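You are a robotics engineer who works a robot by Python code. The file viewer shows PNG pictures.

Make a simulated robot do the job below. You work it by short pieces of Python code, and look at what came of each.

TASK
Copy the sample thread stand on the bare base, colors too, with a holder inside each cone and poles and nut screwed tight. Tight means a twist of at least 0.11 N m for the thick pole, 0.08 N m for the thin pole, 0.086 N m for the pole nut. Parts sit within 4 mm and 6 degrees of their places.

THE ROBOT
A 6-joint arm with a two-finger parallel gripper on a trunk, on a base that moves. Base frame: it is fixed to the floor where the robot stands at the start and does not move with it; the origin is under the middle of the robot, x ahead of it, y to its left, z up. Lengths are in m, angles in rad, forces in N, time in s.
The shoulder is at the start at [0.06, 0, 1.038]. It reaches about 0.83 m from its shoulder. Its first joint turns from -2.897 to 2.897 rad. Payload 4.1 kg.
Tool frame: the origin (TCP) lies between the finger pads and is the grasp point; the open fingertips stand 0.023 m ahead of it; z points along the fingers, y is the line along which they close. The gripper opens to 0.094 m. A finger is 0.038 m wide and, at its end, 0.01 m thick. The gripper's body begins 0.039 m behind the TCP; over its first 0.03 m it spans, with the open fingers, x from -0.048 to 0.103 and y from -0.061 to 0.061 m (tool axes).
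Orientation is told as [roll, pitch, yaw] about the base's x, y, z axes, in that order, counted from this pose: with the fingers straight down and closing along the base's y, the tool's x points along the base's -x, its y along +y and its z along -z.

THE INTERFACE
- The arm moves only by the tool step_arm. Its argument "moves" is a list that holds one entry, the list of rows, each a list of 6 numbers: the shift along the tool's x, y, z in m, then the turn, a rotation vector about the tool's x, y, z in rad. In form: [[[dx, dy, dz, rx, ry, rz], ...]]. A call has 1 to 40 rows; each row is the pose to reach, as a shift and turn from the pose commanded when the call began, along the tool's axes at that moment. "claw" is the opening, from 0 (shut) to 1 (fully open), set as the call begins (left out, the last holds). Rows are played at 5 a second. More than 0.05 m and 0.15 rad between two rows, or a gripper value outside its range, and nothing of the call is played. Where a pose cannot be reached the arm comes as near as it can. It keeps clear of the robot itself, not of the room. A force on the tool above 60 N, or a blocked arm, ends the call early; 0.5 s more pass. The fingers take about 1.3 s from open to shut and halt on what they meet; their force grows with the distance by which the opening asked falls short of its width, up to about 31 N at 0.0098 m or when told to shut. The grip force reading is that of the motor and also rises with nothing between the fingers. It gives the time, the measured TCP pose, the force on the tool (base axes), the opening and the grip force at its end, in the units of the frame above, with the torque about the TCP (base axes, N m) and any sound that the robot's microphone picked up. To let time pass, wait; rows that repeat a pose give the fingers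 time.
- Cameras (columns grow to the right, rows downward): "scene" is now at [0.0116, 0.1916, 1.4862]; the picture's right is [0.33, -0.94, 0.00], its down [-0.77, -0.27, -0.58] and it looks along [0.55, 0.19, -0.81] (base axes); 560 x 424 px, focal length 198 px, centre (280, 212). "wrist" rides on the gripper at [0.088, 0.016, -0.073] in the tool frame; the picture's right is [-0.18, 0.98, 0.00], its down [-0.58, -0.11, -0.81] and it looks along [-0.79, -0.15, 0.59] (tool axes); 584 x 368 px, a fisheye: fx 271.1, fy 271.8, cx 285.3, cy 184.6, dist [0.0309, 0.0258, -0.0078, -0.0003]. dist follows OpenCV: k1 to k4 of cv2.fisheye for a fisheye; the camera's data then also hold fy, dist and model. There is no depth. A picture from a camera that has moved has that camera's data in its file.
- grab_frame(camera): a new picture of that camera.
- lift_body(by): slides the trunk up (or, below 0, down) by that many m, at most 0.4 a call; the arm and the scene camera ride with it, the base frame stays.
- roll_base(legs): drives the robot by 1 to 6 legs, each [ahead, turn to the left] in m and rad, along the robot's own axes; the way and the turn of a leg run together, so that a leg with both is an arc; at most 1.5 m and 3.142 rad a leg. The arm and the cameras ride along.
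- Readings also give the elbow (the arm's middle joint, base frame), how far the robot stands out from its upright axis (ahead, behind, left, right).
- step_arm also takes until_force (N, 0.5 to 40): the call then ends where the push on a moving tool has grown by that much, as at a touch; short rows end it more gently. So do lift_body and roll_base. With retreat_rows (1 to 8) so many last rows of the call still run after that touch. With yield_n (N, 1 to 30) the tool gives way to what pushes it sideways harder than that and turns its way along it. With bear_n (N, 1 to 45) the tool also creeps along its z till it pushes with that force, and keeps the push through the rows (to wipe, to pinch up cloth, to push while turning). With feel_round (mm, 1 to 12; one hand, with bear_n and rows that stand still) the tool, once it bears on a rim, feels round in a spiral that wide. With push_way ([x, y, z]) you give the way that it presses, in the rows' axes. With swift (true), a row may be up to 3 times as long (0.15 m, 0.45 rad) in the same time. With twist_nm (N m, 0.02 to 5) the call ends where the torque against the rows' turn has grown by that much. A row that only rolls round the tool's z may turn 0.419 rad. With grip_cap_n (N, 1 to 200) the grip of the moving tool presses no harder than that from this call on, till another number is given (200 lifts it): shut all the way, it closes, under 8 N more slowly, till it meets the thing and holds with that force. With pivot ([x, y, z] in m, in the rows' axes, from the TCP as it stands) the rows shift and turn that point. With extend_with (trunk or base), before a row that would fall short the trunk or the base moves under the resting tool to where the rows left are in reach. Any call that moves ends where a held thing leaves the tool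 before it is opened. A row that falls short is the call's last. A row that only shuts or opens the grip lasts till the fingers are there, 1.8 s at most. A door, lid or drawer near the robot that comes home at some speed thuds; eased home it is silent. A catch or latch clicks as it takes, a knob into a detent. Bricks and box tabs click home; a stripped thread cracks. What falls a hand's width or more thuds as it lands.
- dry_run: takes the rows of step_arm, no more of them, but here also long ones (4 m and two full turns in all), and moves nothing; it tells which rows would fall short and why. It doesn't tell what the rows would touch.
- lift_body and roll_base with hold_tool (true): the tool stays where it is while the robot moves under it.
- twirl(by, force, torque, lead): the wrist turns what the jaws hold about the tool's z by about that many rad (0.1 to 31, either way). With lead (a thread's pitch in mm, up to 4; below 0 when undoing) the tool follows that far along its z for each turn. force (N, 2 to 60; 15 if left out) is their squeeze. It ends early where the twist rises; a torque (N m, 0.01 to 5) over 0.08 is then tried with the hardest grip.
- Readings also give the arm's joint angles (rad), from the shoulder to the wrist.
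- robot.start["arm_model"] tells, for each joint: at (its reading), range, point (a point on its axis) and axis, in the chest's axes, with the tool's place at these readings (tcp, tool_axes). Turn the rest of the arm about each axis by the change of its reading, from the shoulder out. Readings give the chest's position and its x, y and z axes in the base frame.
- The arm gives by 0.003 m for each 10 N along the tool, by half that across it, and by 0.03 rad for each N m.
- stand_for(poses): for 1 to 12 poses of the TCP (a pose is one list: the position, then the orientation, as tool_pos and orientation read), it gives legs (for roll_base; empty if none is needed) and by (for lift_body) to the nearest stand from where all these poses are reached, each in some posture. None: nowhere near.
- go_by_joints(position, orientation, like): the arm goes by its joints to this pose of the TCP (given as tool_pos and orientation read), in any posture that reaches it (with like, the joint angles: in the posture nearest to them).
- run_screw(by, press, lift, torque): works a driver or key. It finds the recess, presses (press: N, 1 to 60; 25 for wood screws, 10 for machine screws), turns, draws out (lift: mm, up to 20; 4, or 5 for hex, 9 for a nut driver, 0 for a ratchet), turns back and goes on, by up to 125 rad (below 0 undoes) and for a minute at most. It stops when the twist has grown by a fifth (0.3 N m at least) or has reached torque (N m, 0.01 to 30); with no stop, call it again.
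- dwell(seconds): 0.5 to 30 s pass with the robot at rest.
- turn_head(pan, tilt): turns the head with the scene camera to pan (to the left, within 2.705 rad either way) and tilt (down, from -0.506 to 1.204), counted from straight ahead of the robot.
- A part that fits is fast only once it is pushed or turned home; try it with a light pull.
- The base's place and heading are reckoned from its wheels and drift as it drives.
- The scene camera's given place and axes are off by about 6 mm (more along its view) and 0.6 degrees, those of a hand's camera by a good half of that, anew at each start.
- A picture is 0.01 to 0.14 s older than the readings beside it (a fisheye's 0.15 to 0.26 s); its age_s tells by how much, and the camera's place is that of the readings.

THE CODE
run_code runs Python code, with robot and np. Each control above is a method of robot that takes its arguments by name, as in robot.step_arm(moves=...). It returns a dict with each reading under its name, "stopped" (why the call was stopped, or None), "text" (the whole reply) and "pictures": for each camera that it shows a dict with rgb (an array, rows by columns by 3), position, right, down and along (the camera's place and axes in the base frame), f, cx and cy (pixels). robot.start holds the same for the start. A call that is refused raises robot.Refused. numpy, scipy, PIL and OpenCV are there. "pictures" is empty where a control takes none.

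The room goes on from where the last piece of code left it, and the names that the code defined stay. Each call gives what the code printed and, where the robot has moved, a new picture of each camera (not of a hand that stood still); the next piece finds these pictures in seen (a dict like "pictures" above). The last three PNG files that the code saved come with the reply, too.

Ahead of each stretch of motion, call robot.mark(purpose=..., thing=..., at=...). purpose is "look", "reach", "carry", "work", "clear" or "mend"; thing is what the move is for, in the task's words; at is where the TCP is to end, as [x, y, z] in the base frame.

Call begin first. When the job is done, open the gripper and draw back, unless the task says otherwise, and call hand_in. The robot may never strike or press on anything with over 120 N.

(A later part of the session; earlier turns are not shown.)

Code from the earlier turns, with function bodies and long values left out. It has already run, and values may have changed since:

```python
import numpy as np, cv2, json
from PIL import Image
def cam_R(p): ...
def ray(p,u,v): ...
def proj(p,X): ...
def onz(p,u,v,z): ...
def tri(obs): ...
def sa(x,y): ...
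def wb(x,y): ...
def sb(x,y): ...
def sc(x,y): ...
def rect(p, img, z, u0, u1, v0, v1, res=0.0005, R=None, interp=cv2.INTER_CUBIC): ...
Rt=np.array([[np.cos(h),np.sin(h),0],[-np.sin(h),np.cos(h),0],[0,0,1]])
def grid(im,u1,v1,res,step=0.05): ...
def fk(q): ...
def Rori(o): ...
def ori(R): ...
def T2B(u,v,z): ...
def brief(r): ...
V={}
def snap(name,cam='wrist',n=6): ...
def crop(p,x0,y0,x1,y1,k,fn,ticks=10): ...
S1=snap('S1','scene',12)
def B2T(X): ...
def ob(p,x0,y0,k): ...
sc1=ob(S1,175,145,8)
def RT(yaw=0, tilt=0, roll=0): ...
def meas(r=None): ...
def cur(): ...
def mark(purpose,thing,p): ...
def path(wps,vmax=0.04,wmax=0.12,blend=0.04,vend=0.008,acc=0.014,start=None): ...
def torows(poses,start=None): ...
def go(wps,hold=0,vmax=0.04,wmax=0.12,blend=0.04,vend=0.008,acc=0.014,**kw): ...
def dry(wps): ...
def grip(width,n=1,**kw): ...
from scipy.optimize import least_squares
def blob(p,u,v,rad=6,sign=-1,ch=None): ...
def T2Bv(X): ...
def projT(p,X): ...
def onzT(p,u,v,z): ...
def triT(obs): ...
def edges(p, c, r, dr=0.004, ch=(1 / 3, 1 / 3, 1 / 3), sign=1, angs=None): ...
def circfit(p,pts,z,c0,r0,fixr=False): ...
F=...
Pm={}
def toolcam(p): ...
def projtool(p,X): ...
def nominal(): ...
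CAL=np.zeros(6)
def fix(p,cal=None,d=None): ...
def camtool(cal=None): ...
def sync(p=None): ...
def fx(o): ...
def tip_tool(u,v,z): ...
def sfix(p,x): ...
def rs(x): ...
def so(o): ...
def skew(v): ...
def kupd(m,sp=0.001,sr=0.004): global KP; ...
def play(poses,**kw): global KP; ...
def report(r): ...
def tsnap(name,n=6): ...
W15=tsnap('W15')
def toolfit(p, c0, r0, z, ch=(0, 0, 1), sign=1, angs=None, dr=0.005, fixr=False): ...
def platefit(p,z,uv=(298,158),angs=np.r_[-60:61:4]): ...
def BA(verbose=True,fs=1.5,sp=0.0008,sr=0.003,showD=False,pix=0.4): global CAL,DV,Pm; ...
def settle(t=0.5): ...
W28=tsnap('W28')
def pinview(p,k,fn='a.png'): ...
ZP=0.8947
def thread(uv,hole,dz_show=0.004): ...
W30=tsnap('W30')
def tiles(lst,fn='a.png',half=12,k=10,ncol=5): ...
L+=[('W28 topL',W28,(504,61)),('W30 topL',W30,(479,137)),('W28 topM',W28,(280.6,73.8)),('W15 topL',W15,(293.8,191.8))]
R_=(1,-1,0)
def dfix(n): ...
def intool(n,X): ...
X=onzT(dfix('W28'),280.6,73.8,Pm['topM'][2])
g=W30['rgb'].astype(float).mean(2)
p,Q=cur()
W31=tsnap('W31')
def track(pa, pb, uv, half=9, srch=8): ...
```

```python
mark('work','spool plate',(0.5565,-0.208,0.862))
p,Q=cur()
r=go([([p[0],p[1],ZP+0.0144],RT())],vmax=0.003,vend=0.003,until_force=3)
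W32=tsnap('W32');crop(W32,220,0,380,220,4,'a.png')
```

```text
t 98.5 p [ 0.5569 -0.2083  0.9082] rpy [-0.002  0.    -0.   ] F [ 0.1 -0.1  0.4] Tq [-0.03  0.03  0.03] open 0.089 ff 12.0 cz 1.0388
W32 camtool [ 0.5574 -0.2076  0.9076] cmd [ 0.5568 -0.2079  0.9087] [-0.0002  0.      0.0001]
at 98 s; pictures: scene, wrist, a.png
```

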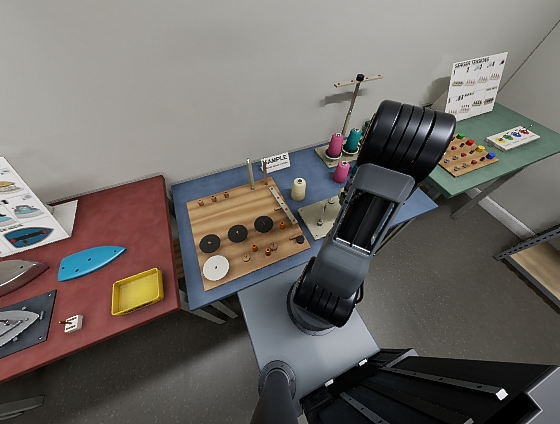

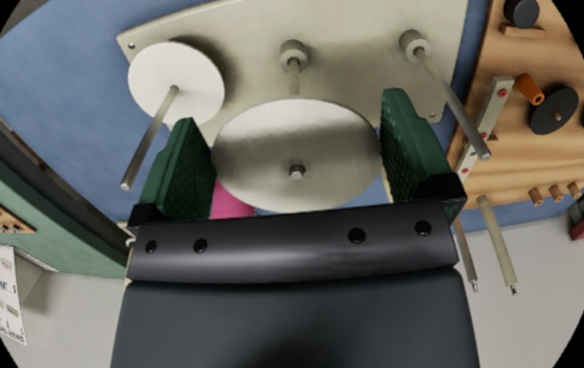

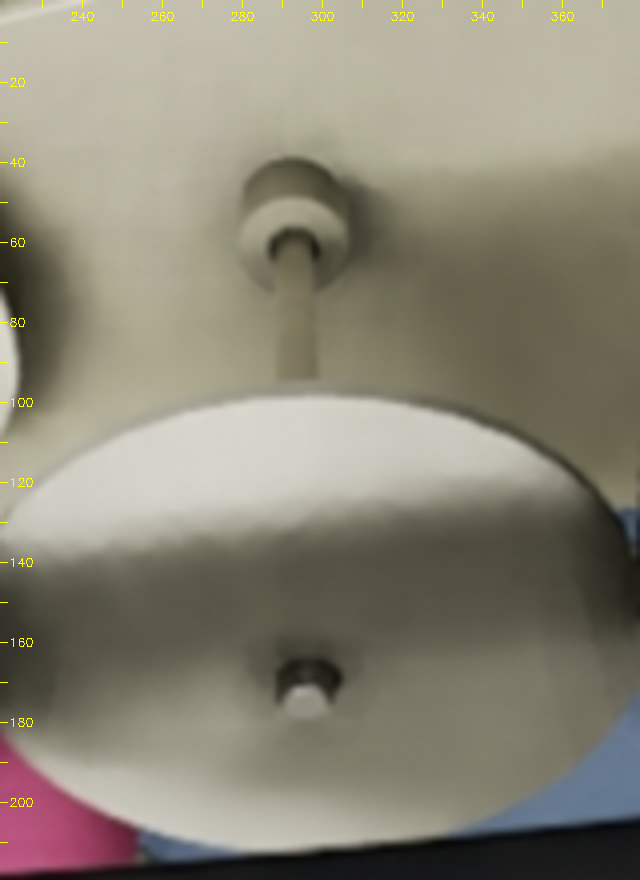

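```python
p,Q=cur()
go([([p[0],p[1]-0.0003,0.862],RT())],vmax=0.012,vend=0.004,acc=0.006)
mark('clear','spool plate',[p[0],p[1],0.94])
grip(0.094,n=2)
W33=tsnap('W33');S33=snap('S33','scene',8)
os_=least_squares(rs,np.zeros(6),loss='soft_l1');SX=os_.x;SCAM=sfix(S1,SX)
for z in(0.76,0.765):
    c0=onzT(SCAM,*sc1(328,982)[1:],z);Sx=dict(SCAM,rgb=S33['rgb']);pts=edges(Sx,c0,0.047,0.012,ch=(0,0,1));print(z,c0,circfit(Sx,pts,z,c0,0.047))
for k,uv,z in(('pad1',(279,788),0.761),('pad2',(502,709),0.761),('pad3',(709,634),0.761),('h1',(635,806),0.795),('h2',(742,838),0.795),('h3',(859,622),0.795),('nut',(1002,758),0.77)):
    Pm[k]=onzT(SCAM,*sc1(*uv)[1:],z);print(k,Pm[k])
p,Q=cur()
dry([([p[0],p[1],0.96],RT()),((0.58,0.15,0.95),RT()),((0.535,0.36,0.88),RT()),((0.535,0.36,0.775),RT())])
```

```text
t 100.0 p [ 0.5553 -0.2093  0.8625] rpy [-0.002  0.    -0.   ] F [-0.2 -0.2 -0.9] Tq [ 0.01 -0.03  0.  ] open 0.089 ff 11.7 cz 1.0388
t 100.8 p [ 0.5553 -0.2096  0.8622] rpy [-0.002  0.    -0.   ] F [0.5 0.9 0.5] Tq [-0.01  0.01 -0.04] open 0.094 ff 0.0 cz 1.0388
   > mean force: [0.15, 0.14, -0.33]
W33 camtool [ 0.5561 -0.2085  0.8616] cmd [ 0.5563 -0.2086  0.862 ] [-0.0002  0.0001  0.    ]
0.76 [0.5639 0.3567 0.76  ] (array([0.565 , 0.3564, 0.048 ]), np.float64(0.0003231793931512336))
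0.765 [0.5616 0.3558 0.765 ] (array([0.5628, 0.3556, 0.0477]), np.float64(0.0003462954486202277))
pad1 [0.6712 0.3565 0.761 ]
pad2 [0.6702 0.2411 0.761 ]
pad3 [0.6701 0.1267 0.761 ]
h1 [0.5749 0.1976 0.795 ]
h2 [0.5396 0.1569 0.795 ]
h3 [0.6264 0.0588 0.795 ]
nut [0.5388 0.0186 0.77  ]
every row is in reach
at 101 s; pictures: scene, wrist
```

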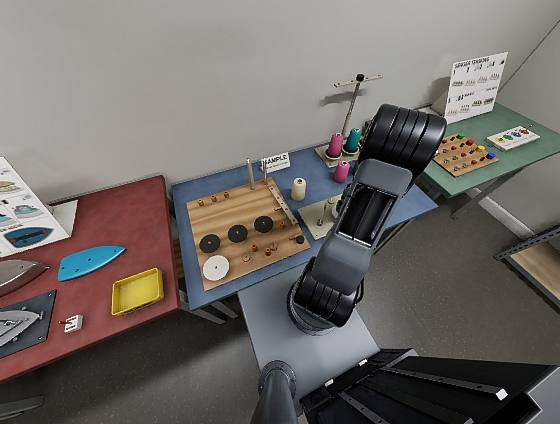

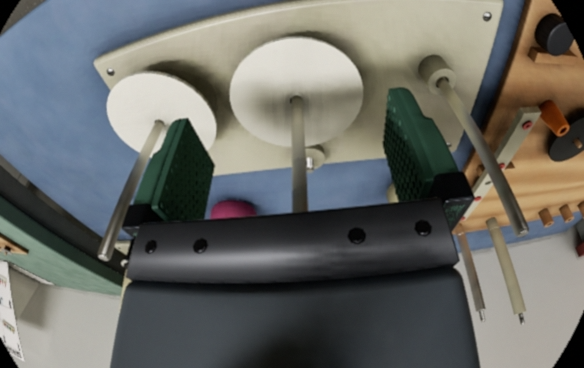

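```python
mark('reach','spool plate',(0.538,0.356,0.78))
p,Q=cur()
go([([p[0],p[1],0.96],RT()),((0.60,0.12,0.95),RT()),((0.531,0.356,0.88),RT()),((0.531,0.356,0.80),RT())],blend=0.035,vend=0.004)
settle()
W34=tsnap('W34')
for z in(0.034,0.036,0.038):print(z,toolfit(W34,(-0.032,0),0.047,z,angs=np.r_[-60:61:4,120:241:4]))
crop(W34,150,50,450,240,4,'a.png')
```

```text
t 105.6 p [0.5314 0.3561 0.8009] rpy [-0.002  0.    -0.   ] F [ 0.2 -0.3  0. ] Tq [-0.    0.02 -0.01] open 0.094 ff 0.1 cz 1.0388
t 106.1 p [0.5312 0.356  0.8012] rpy [-0.002  0.    -0.   ] F [-1.3 -0.   0.4] Tq [0.   0.01 0.  ] open 0.094 ff 0.1 cz 1.0388
   > mean force: [-0.29, 0.25, 0.24]
W34 camtool [0.5319 0.3557 0.8001] cmd [0.5314 0.356  0.8006] [-0.0002  0.0001 -0.    ]
0.034 (array([-0.0293, -0.0021,  0.0474]), 62, 0.0003288943244873152)
0.036 (array([-0.0314, -0.0024,  0.0483]), 62, 0.0003173778246818894)
0.038 (array([-0.0336, -0.0027,  0.0491]), 62, 0.0003784014183557845)
at 106 s; pictures: scene, wrist, a.png
```

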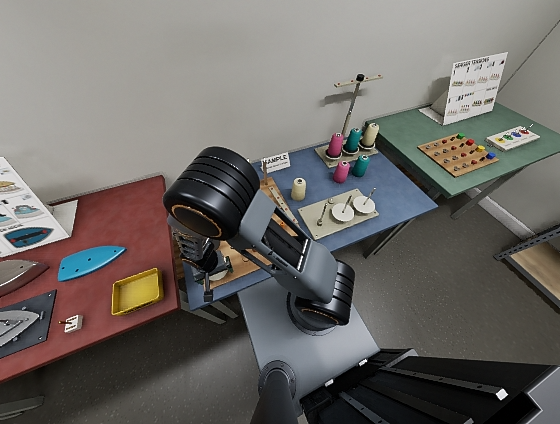

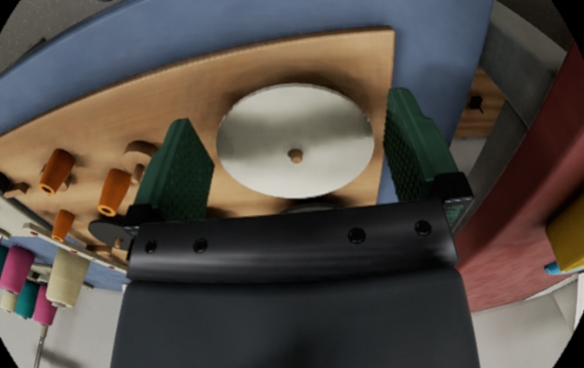

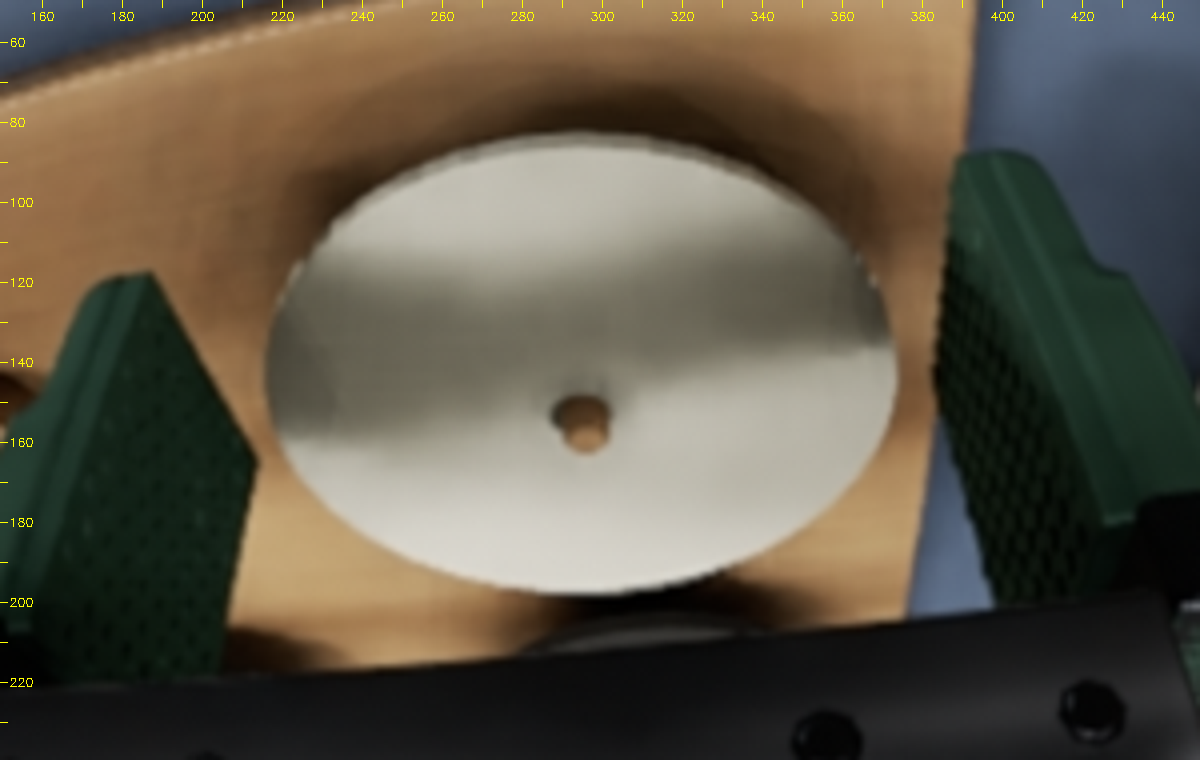

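```python
print(toolfit(W34,(-0.029,-0.002),0.047,0.0338,angs=np.r_[-60:61:4]),tip_tool(294.8,153,0.0338))
p,Q=cur();a=p+[-0.003,-0.0009,0]
r=go([(a-[0,0,0.007],RT()),(a-[0,0,0.017],RT()),(a+[0.0062,0,-0.017],RT())],vmax=0.004,vend=0.003,blend=0.002,until_force=4)
if r['stopped'] is None:
    grip(0.085,n=2)
W35=tsnap('W35')
for z in(0.016,0.017,0.018):print(z,toolfit(W35,(-0.025,-0.001),0.047,z,angs=np.r_[-60:61:4]))
crop(W35,150,50,450,240,4,'a.png')
```

```text
(array([-0.026 , -0.002 ,  0.0452]), 31, 0.00024089620266852518) [-0.0288 -0.0019  0.0338]
t 107.8 p [0.5353 0.3576 0.7841] rpy [-0.002  0.001 -0.001] F [0.4 0.8 0.7] Tq [-0.01 -0.02  0.01] open 0.094 ff 0.0 cz 1.0388
t 108.8 p [0.5353 0.3577 0.784 ] rpy [-0.002  0.001 -0.001] F [0.6 0.4 0.2] Tq [-0.03  0.02  0.03] open 0.0895 ff 14.1 cz 1.0388
   > mean force: [-0.2, -0.01, 0.22]
W35 camtool [0.5355 0.3566 0.784 ] cmd [0.535  0.3563 0.7838] [-0.0002  0.0001 -0.0001]
0.016 (array([-0.0221,  0.0001,  0.0448]), 31, 0.00011545214350384275)
0.017 (array([-0.0234, -0.    ,  0.0454]), 31, 0.00012570684705856539)
0.018 (array([-0.0246, -0.0002,  0.0459]), 31, 0.00012095068298457329)
at 109 s; pictures: scene, wrist, a.png
```

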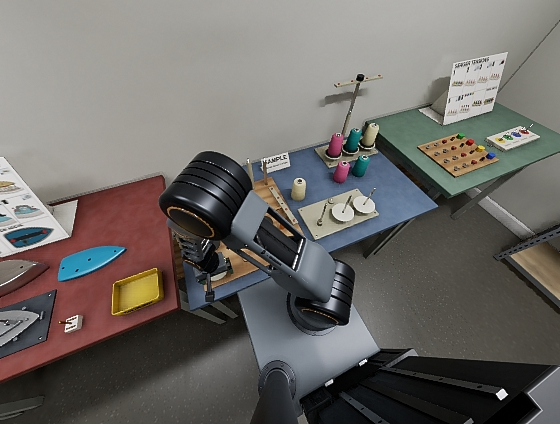

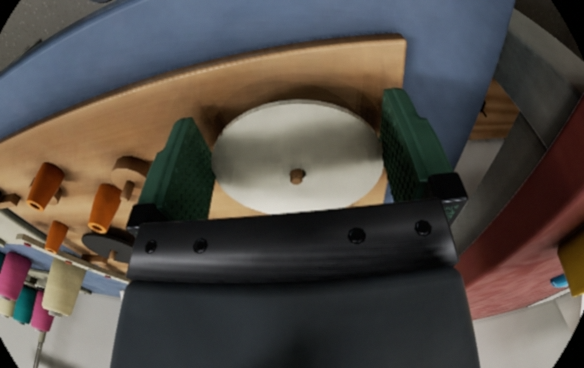

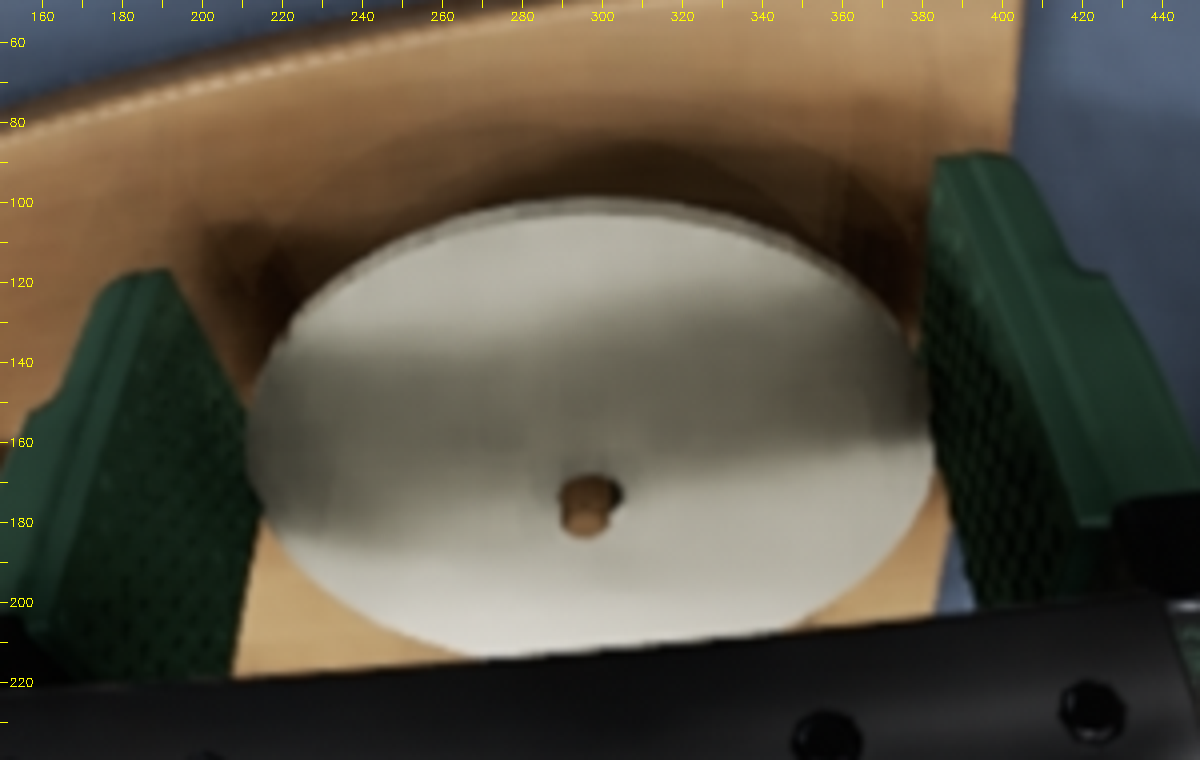

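```python
def patch(c,X,half,res=0.0002):
    n=int(half/res);a=np.arange(-n,n+1)*res;U,Vv=np.meshgrid(a,a,indexing='ij')
    uv=projT(c,np.stack([X[0]+U,X[1]+Vv,np.full_like(U,X[2])],-1)).astype(np.float32)
    if uv[...,0].min()<0 or uv[...,0].max()>583 or uv[...,1].min()<0 or uv[...,1].max()>367: return None
    return cv2.remap(c['rgb'].astype(np.float32),uv[...,0],uv[...,1],cv2.INTER_CUBIC)
def locate(n,marks,verbose=True,minscore=0.85):
    # marks: (name, X, refview, half)
    c=fix(V[n]);obs=[]
    for name,X,ref,half in marks:
        a=patch(dfix(ref),X,half);b=patch(c,X,half+0.006)
        if a is None or b is None: continue
        m=cv2.matchTemplate(b,a,cv2.TM_CCOEFF_NORMED);i,j=np.unravel_index(m.argmax(),m.shape);k=(m.shape[0]-1)/2
        if m.max()<minscore or min(i,j)==0 or max(i,j)==m.shape[0]-1: continue
        obs.append((name,np.array(X),projT(c,X+np.array([i-k,j-k,0])*0.0002),m.max()))
    Xs=np.array([o[1] for o in obs]);us=np.array([o[2] for o in obs])
    f=lambda d:np.r_[((projT(fix(V[n],CAL,d),Xs)-us)/0.3).ravel(),d[:3]/0.0015,d[3:]/0.003]
    o=least_squares(f,np.zeros(6),loss='cauchy',x_scale=0.001);DV[n]=o.x
    if verbose: print(n,'D',(o.x*1e3).round(1),[(a[0],round(float(a[3]),2),round(float(np.linalg.norm(e))*0.3,1)) for a,e in zip(obs,o.fun[:-6].reshape(-1,2))])
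    return dfix(n)
def LM(ref,keys=('scBL','scBR','red1','red2','red3','barhole','cBL','cBR')): return [(k,Pm[k],ref,0.007) for k in keys]
def truetool(n):
    c=dfix(n);ct=camtool();Q=Rt@cam_R(c).T@cam_R(ct);return B2T(c['position'])-Q@ct['position'],Q
mark('carry','spool plate',(0.557,-0.0975,0.862))
p,Q=cur()
go([(p+[0,0,0.06],RT()),((0.60,0.26,0.92),RT()),((0.64,0.05,0.95),RT()),((0.63,-0.08,0.94),RT()),((0.608,-0.097,0.929),RT())],blend=0.04,acc=0.005,vend=0.004)
settle()
W36=tsnap('W36');print(platefit(W36,0.017,(298,170)))
locate('W36',LM('W28'));print(truetool('W36')[0])
uv=projT(dfix('W36'),Pm['topL']);tiles([('topL',W36,uv)],half=16,k=14,ncol=1)
```

```text
t 113.7 p [ 0.6075 -0.0963  0.9286] rpy [-0.002  0.001 -0.001] F [-0.3 -1.  -1.2] Tq [-0.02  0.05 -0.01] open 0.0894 ff 13.9 cz 1.0388
t 114.2 p [ 0.6074 -0.0964  0.9284] rpy [-0.002  0.001 -0.001] F [ 0.1  0.8 -0.6] Tq [-0.02  0.01  0.  ] open 0.0894 ff 13.5 cz 1.0388
   > mean force: [0.11, -0.01, -0.41]
W36 camtool [ 0.6077 -0.0976  0.9299] cmd [ 0.6076 -0.0968  0.929 ] [-0.0002  0.0001 -0.0001]
(array([-0.0265, -0.0003,  0.017 ]), (array([-0.0272, -0.0006,  0.047 ]), 31, 0.00012622649823629956))
W36 D [ 0.1 -0.4  1.8  0.3  0.2  0.4] [('scBL', 0.95, 0.2), ('scBR', 0.97, 0.0), ('red1', 0.95, 0.3), ('cBL', 0.98, 0.1), ('cBR', 1.0, 0.0)]
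[ 0.6076 -0.0981  0.9281]
at 114 s; pictures: scene, wrist, a.png
```

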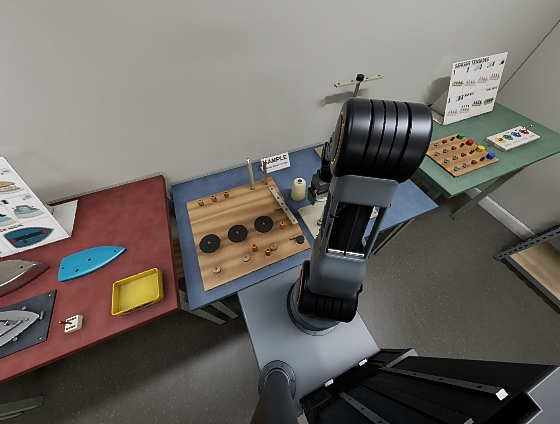

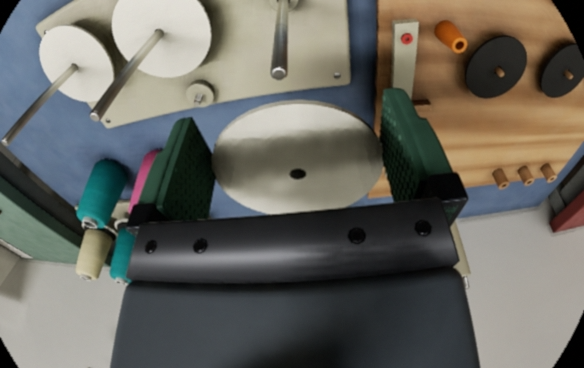

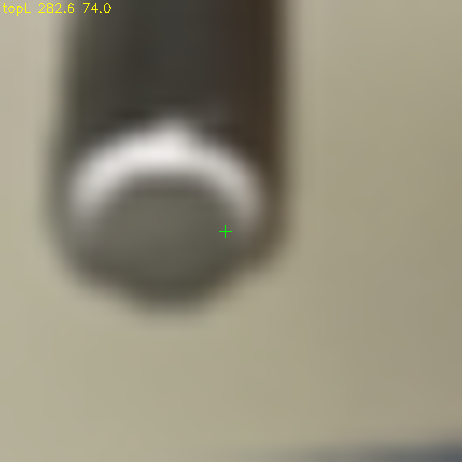

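```python
def pintop(n,uv): return onzT(dfix(n),uv[0],uv[1],ZP)
def over(nA,top,hole,z,nB,extra=()):
    tp,tQ=truetool(nA);d=top-(tp+tQ@np.array(hole));p,Q=cur()
    go([([p[0]+d[0],p[1]+d[1],z+p[2]-tp[2]],RT())],vmax=0.02,vend=0.004,acc=0.008)
    settle();tsnap(nB);locate(nB,LM(nA)+list(extra))
    tp,tQ=truetool(nB);e=top-(tp+tQ@np.array(hole));print('true tool',tp,'top minus hole',e);return e
top=pintop('W36',(278.4,73.7));print(top)
tM=pintop('W36',(95.3,116.3));print(tM)
hole=(-0.0268,-0.0005,0.017)
e=over('W36',top,hole,0.9255,'W37',[('topM',tM,'W36',0.005)])
```

```text
[ 0.5823 -0.0988  0.8947]
[ 0.5811 -0.2076  0.8947]
t 115.4 p [ 0.5554 -0.0985  0.9263] rpy [-0.002 -0.001 -0.001] F [-0.2 -0.  -0.4] Tq [-0.    0.05  0.  ] open 0.0894 ff 13.5 cz 1.0388
t 115.9 p [ 0.5553 -0.0981  0.9264] rpy [-0.002  0.001 -0.001] F [ 0.6 -0.6 -0.7] Tq [ 0.01  0.02 -0.01] open 0.0894 ff 13.9 cz 1.0388
   > mean force: [0.26, 0.27, -0.37]
W37 camtool [ 0.5558 -0.0979  0.9258] cmd [ 0.5555 -0.0976  0.9263] [-0.0002 -0.     -0.    ]
W37 D [ 0.3 -0.   0.3 -0.4  0.7  0.3] [('scBR', 0.98, 0.1), ('cBR', 1.0, 0.2)]
true tool [ 0.5555 -0.0979  0.9254] top minus hole [ 0.     -0.0003 -0.0137]
at 116 s; pictures: scene, wrist
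```

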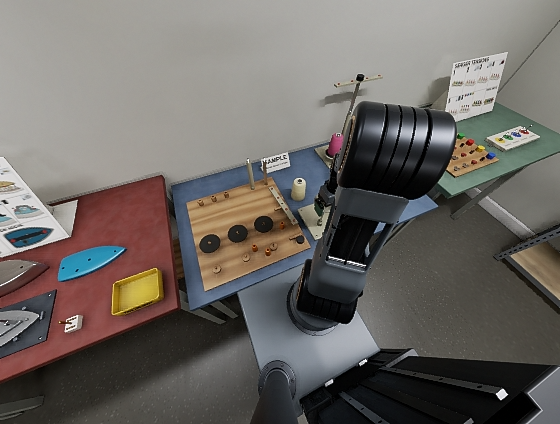

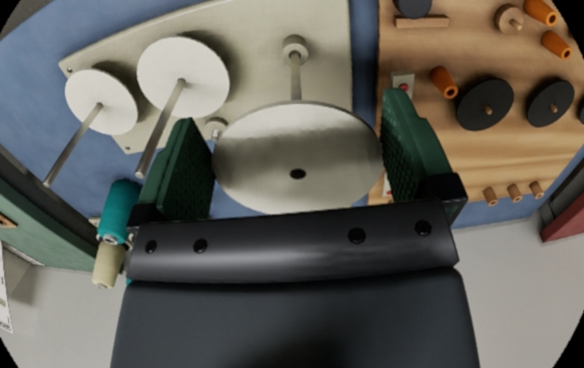

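```python
print(projT(dfix('W37'),Pm['bossL']),track(W30,W37,(292.7,52.9)))
mark('work','spool plate',(0.5555,-0.098,0.862))
p,Q=cur()
r=go([([p[0],p[1]-0.0003,ZP+0.013],RT())],vmax=0.003,vend=0.003,until_force=3)
W38=tsnap('W38');crop(W38,220,0,380,220,4,'a.png')
```

```text
Traceback (most recent call last):
  File "code63", line 2, in <module>
    print(projT(dfix('W37'),Pm['bossL']),track(W30,W37,(292.7,52.9)))
                                                   ^^^
NameError: name 'W37' is not defined
at 116 s; pictures: none, as the robot has not moved
```

```python
print(projT(dfix('W37'),Pm['bossL']),track(W30,V['W37'],(292.7,52.9)))
mark('work','spool plate',(0.5555,-0.098,0.862))
p,Q=cur()
r=go([([p[0],p[1]-0.0003,ZP+0.013],RT())],vmax=0.003,vend=0.003,until_force=3)
W38=tsnap('W38');crop(W38,220,0,380,220,4,'a.png')
```

```text
[293.2156  54.735 ] (array([293.95 ,  55.025]), 0.9765592813491821)
t 117.8 p [ 0.554  -0.0975  0.9075] rpy [-0.002  0.001 -0.001] F [ 0.4 -0.8 -0.6] Tq [0.03 0.05 0.03] open 0.0894 ff 13.7 cz 1.0388
W38 camtool [ 0.5551 -0.0983  0.9073] cmd [ 0.5552 -0.0979  0.9076] [-0.0002  0.0001 -0.0001]
at 118 s; pictures: scene, wrist, a.png
```

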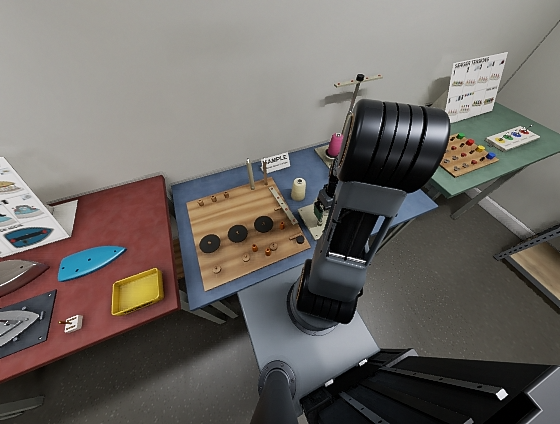

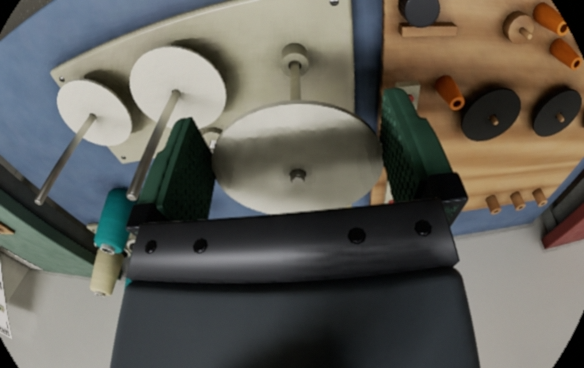

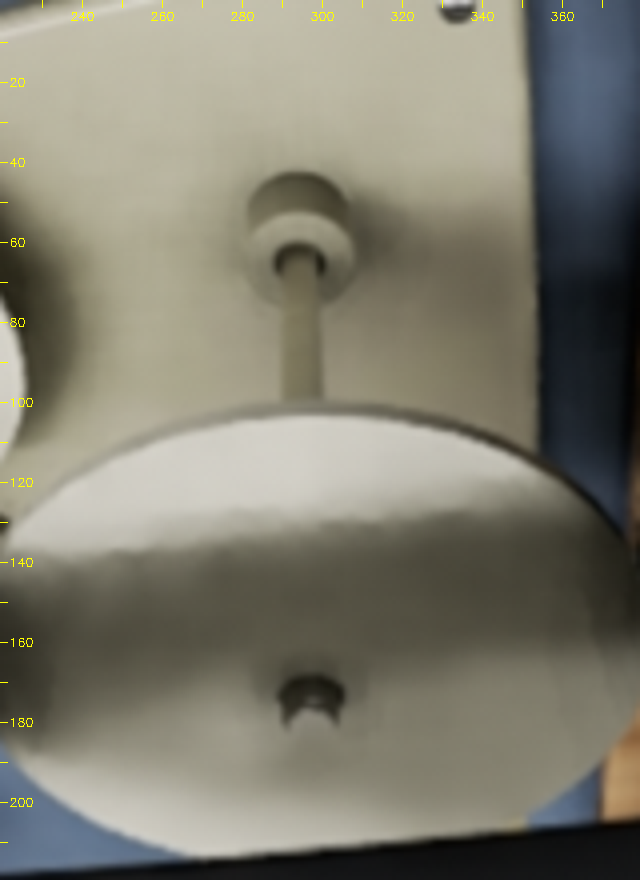

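```python
p,Q=cur()
go([([p[0],p[1]-0.0003,0.862],RT())],vmax=0.012,vend=0.004,acc=0.006)
mark('clear','spool plate',[p[0],p[1],0.94])
grip(0.094,n=2)
W39=tsnap('W39');Image.fromarray(W39['rgb']).save('a.png')
mark('reach','black pad',(0.668,0.127,0.775))
p,Q=cur()
go([([p[0],p[1],0.955],RT()),((0.668,0.127,0.92),RT()),((0.668,0.127,0.80),RT())],blend=0.035,vend=0.004)
settle()
W40=tsnap('W40')
for z in(0.037,0.039,0.041):print(z,toolfit(W40,(-0.002,0),0.042,z,sign=-1,angs=np.r_[-50:51:4,130:231:4]))
crop(W40,150,10,450,220,4,'b.png')
```

```text
t 119.2 p [ 0.5547 -0.0992  0.8614] rpy [-0.002  0.001 -0.001] F [-0.2 -0.  -0.4] Tq [-0.01  0.    0.  ] open 0.0894 ff 13.4 cz 1.0388
t 120.2 p [ 0.5545 -0.0994  0.8615] rpy [0.008 0.    0.001] F [-1.   0.3  0.1] Tq [-0.02  0.02  0.02] open 0.0941 ff 0.0 cz 1.0388
   > mean force: [0.11, 0.37, -0.39]
W39 camtool [ 0.5543 -0.0985  0.8617] cmd [ 0.5549 -0.0986  0.8618] [ 0.0003 -0.      0.    ]
t 123.6 p [0.6691 0.1268 0.8009] rpy [ 0.003  0.003 -0.001] F [ 0.8 -0.5  0. ] Tq [-0.04 -0.02 -0.05] open 0.0941 ff 0.0 cz 1.0388
t 124.1 p [0.6691 0.1267 0.801 ] rpy [ 0.003  0.003 -0.001] F [ 0.4 -0.   0.6] Tq [0.02 0.02 0.  ] open 0.0941 ff 0.0 cz 1.0388
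   > mean force: [-0.14, 0.06, 0.25]
W40 camtool [0.6691 0.1266 0.8023] cmd [0.6687 0.1268 0.801 ] [ 0.0004  0.0001 -0.0001]
0.037 (array([-0.0004, -0.0001,  0.041 ]), 52, 0.00015385533716635869)
0.039 (array([-0.002 , -0.0004,  0.0417]), 52, 0.00015959345073428277)
0.041 (array([-0.0035, -0.0007,  0.0425]), 52, 0.0001612499983985015)
at 124 s; pictures: scene, wrist, a.png, b.png
```

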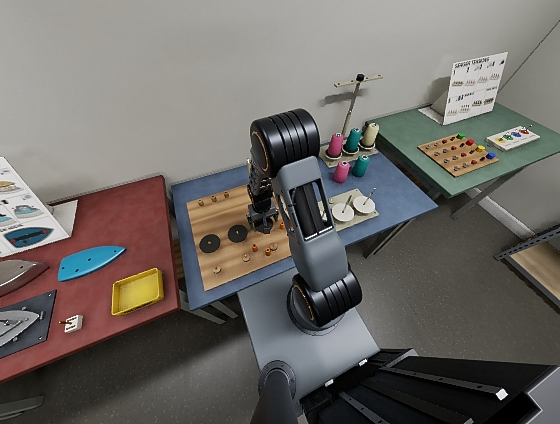

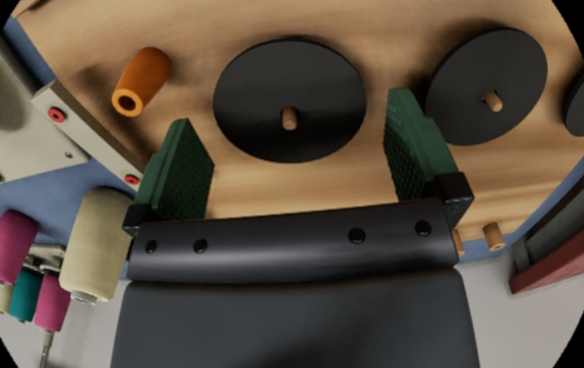

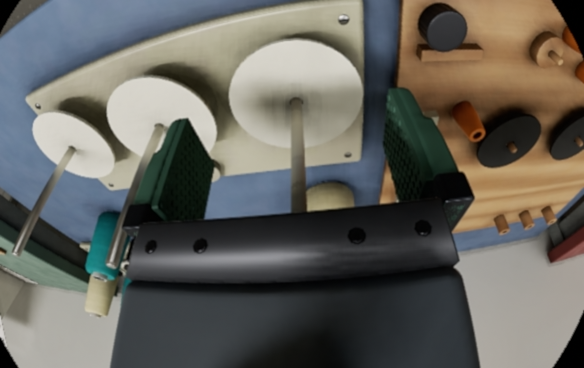

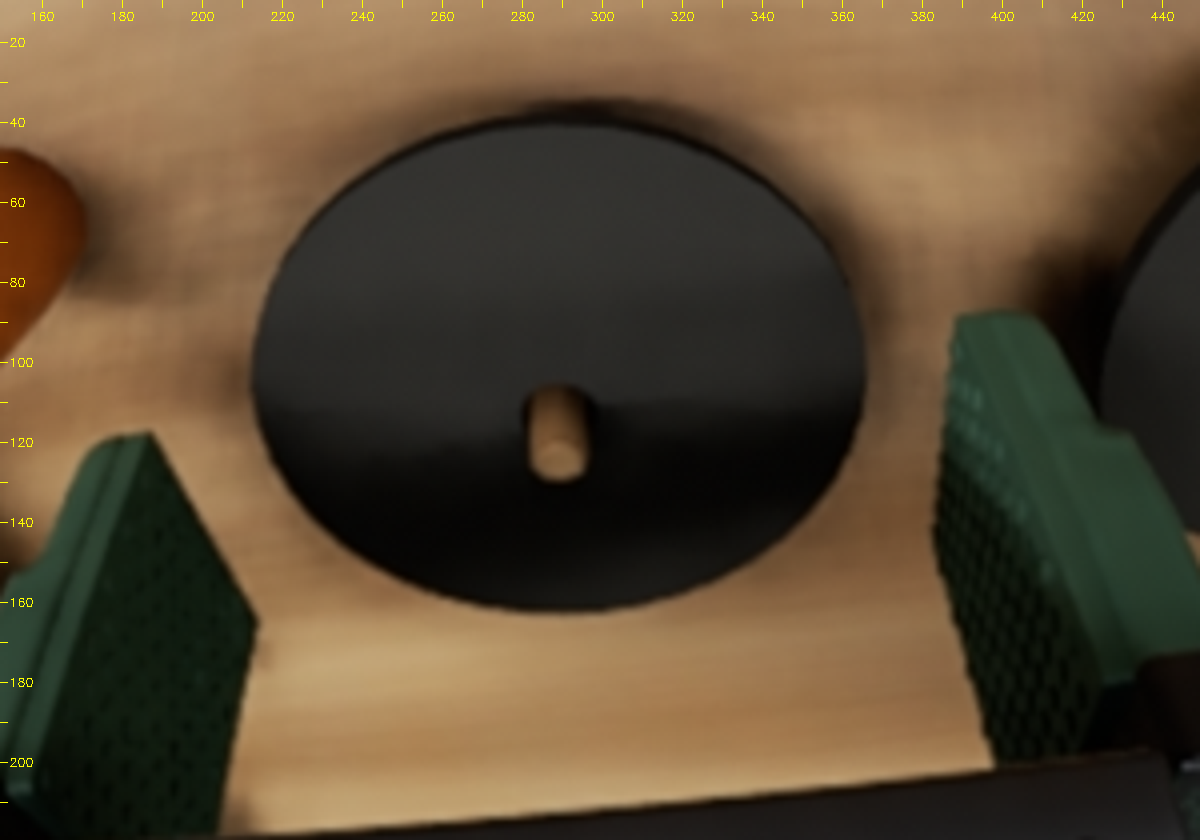

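```python
p,Q=cur()
go([([p[0],p[1],0.777],RT())],vmax=0.012,vend=0.004,acc=0.006)
grip(0.077,n=2)
W41=tsnap('W41')
for z in(0.014,0.016,0.018):print(z,toolfit(W41,(-0.002,0),0.042,z,sign=-1,angs=np.r_[-50:51:4,130:231:4]))
crop(W41,150,30,450,230,4,'a.png')
```

```text
t 125.2 p [0.6691 0.1281 0.7764] rpy [ 0.003  0.003 -0.001] F [ 0.7 -0.2  0.1] Tq [-0.   -0.01  0.02] open 0.0941 ff 0.1 cz 1.0388
t 126.4 p [0.6689 0.128  0.7762] rpy [ 0.003  0.003 -0.001] F [-0.7 -0.2  0.4] Tq [ 0.01 -0.01 -0.01] open 0.0812 ff 13.2 cz 1.0388
   > mean force: [-0.19, -0.08, 0.04]
W41 camtool [0.6694 0.1279 0.7764] cmd [0.6689 0.1274 0.7767] [ 0.0002  0.0002 -0.    ]
0.014 (array([-0.0022, -0.0001,  0.042 ]), 51, 0.00018258600004100733)
0.016 (array([-0.0042, -0.0005,  0.0429]), 50, 0.00016238786135438013)
0.018 (array([-0.0062, -0.0007,  0.0439]), 49, 0.00017245373683431875)
at 126 s; pictures: scene, wrist, a.png
```

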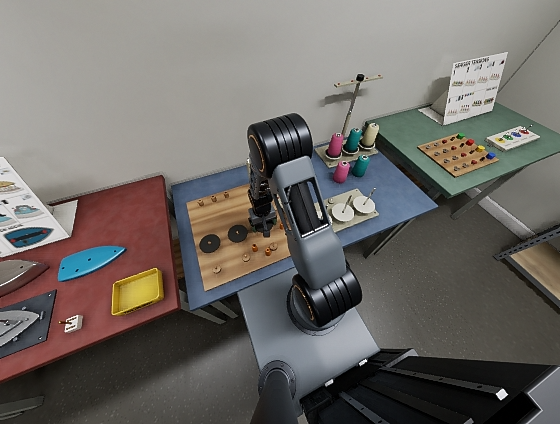

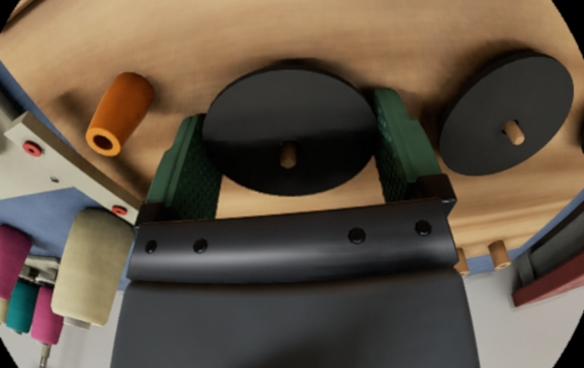

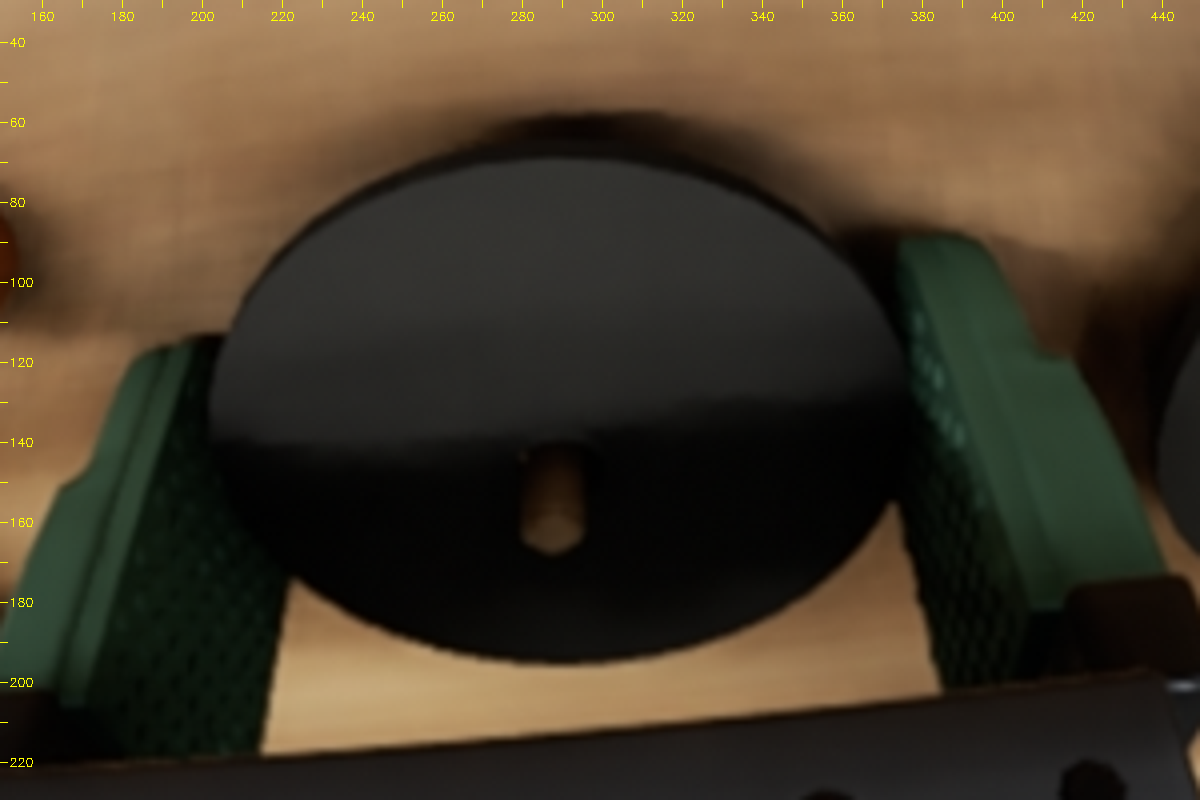

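```python
mark('carry','black pad',(0.575,-0.317,0.862))
p,Q=cur()
go([(p+[0,0,0.06],RT()),((0.665,0.04,0.93),RT()),((0.66,-0.27,0.935),RT()),((0.620,-0.3165,0.922),RT())],blend=0.04,acc=0.006,vend=0.004)
settle()
W42=tsnap('W42')
for z in(0.013,0.014,0.015):print(z,toolfit(W42,(-0.002,0),0.042,z,sign=-1,angs=np.r_[130:231:4]),toolfit(W42,(-0.002,0),0.042,z,sign=-1,angs=np.r_[-50:51:4,130:231:4]))
locate('W42',LM('W23'));print(truetool('W42')[0])
uv=projT(dfix('W42'),Pm['topR2']);tiles([('topR',W42,uv)],half=16,k=14,ncol=1)
crop(W42,190,20,390,210,5,'b.png')
```

```text
t 131.1 p [ 0.6201 -0.3166  0.9192] rpy [ 0.003  0.003 -0.001] F [ 0.4 -0.7 -0.4] Tq [-0.03 -0.    0.02] open 0.0812 ff 13.1 cz 1.0388
t 131.6 p [ 0.6201 -0.3166  0.9191] rpy [ 0.003  0.003 -0.001] F [ 0.5  0.4 -0.6] Tq [0.03 0.01 0.04] open 0.0812 ff 12.9 cz 1.0388
   > mean force: [-0.15, 0.08, 0.21]
W42 camtool [ 0.618  -0.3179  0.9199] cmd [ 0.6195 -0.317   0.9199] [ 0.0005  0.0002 -0.0001]
0.013 (array([-0.0021, -0.0002,  0.0408]), 26, 5.752234494730418e-05) (array([-0.0011,  0.0001,  0.0416]), 52, 0.00016841518836264655)
0.014 (array([-0.0031, -0.0004,  0.0413]), 26, 8.04813116135096e-05) (array([-0.0021, -0.0001,  0.0421]), 52, 0.00016821361036184132)
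0.015 (array([-0.0041, -0.0005,  0.0417]), 26, 8.04077717916317e-05) (array([-0.0032, -0.0003,  0.0425]), 52, 0.00017274760969735944)
W42 D [-0.8 -0.1  0.1  0.8 -0.   1.4] [('scBL', 0.97, 0.1), ('red2', 0.99, 0.1), ('red3', 0.99, 0.1), ('barhole', 0.99, 0.1), ('cBL', 1.0, 0.1)]
[ 0.6188 -0.3181  0.9198]
at 132 s; pictures: scene, wrist, a.png, b.png
```

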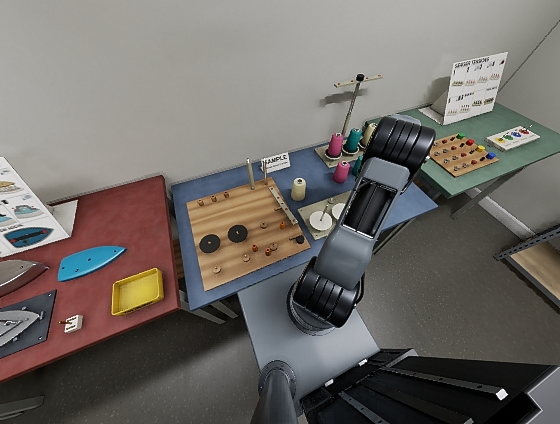

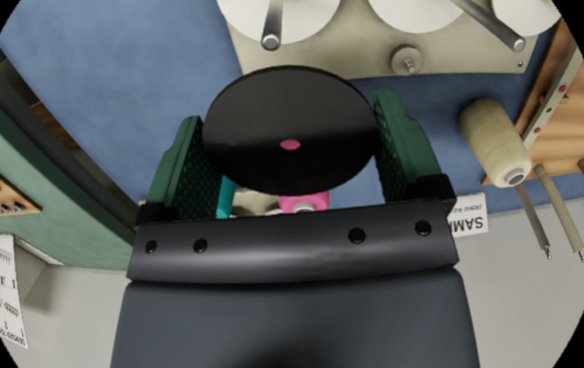

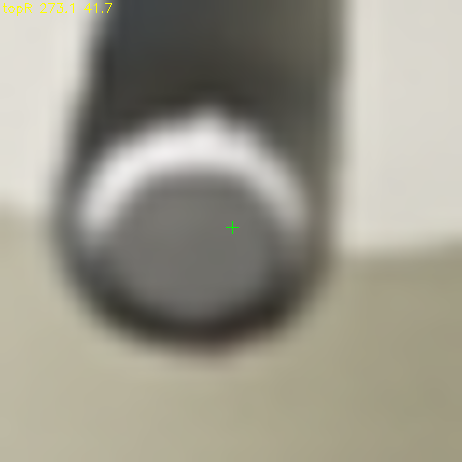

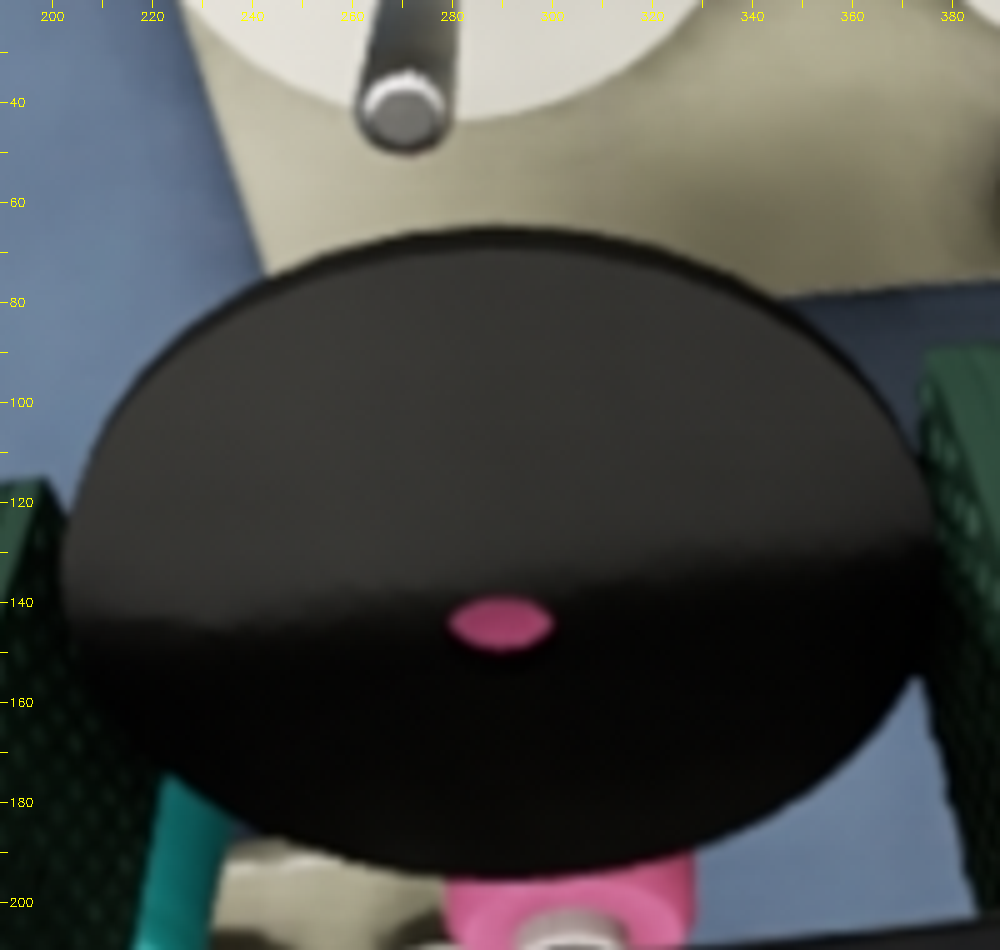

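```python
hole=tip_tool(289.6,143.8,0.016);print(hole)
top=pintop('W42',(270.4,42.9));print(top)
tM=pintop('W42',(519,46))
# more landmarks on the base: pole stud
o_=[(dfix('W42'),)+blob(W42,411.5,69,3,1)[1:]]
crop(W42,385,35,435,85,10,'a.png',5)
e=over('W42',top,hole,0.9185,'W43',[('topM',tM,'W42',0.005),('pole',np.array([0.667,-0.209,0.757]),'W42',0.016)])
```

```text
[-0.0029 -0.0005  0.016 ]
[ 0.5744 -0.3177  0.8947]
t 133.0 p [ 0.5727 -0.3159  0.9194] rpy [ 0.004  0.003 -0.001] F [-0.7 -0.4 -0.4] Tq [ 0.02  0.   -0.01] open 0.0812 ff 13.4 cz 1.0388
t 133.5 p [ 0.5728 -0.3157  0.9195] rpy [ 0.003  0.003 -0.001] F [ 0.2 -0.1  0.7] Tq [-0.03  0.04  0.01] open 0.0812 ff 12.8 cz 1.0388
   > mean force: [0.16, 0.1, -0.28]
W43 camtool [ 0.5739 -0.3156  0.9189] cmd [ 0.5727 -0.3159  0.9189] [ 0.0002  0.0003 -0.    ]
W43 D [ 0.6 -0.6  0.9  0.7  0.9  0.2] [('scBL', 0.96, 0.1), ('red2', 0.97, 0.1), ('red3', 0.98, 0.0), ('barhole', 0.99, 0.0), ('cBL', 0.99, 0.2)]
true tool [ 0.5732 -0.3163  0.9179] top minus hole [-0.0017 -0.0009 -0.0072]
at 133 s; pictures: scene, wrist, a.png
```

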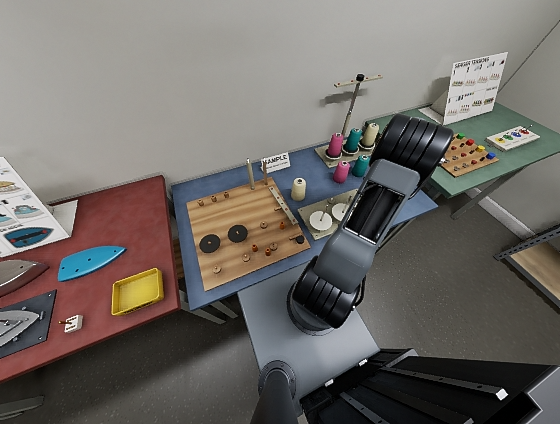

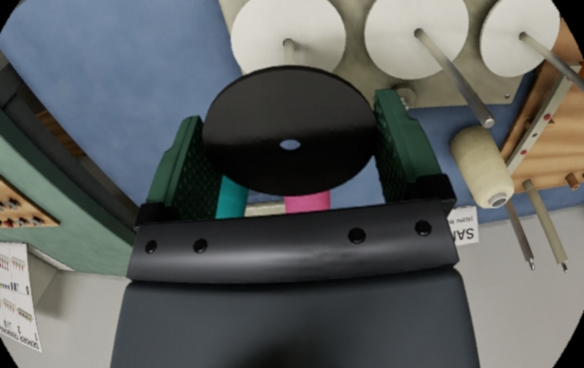

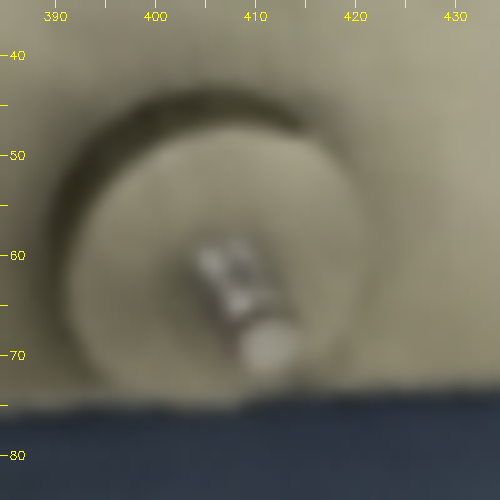

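```python
tiles([('tM A',W42,(519,46)),('tM B',V['W43'],projT(dfix('W43'),tM))],fn='b.png',ncol=2)
def down(e,zend,thing,f=3):
    p,Q=cur();a=p+[e[0],e[1],0];mark('work',thing,[a[0],a[1],0.862])
    return go([(a-[0,0,0.001],RT()),([a[0],a[1],zend],RT())],vmax=0.003,vend=0.003,blend=0.001,until_force=f)
r=down(e,ZP+0.009,'black pad')
W44=tsnap('W44');crop(W44,220,0,380,220,4,'a.png')
```

```text
t 135.1 p [ 0.5709 -0.3159  0.903 ] rpy [ 0.004  0.003 -0.001] F [ 0.2 -0.5  0.3] Tq [0.04 0.03 0.03] open 0.0812 ff 13.4 cz 1.0388
W44 camtool [ 0.5711 -0.3151  0.9037] cmd [ 0.571  -0.3164  0.9036] [ 0.0002  0.0001 -0.0001]
at 135 s; pictures: scene, wrist, b.png, a.png
```

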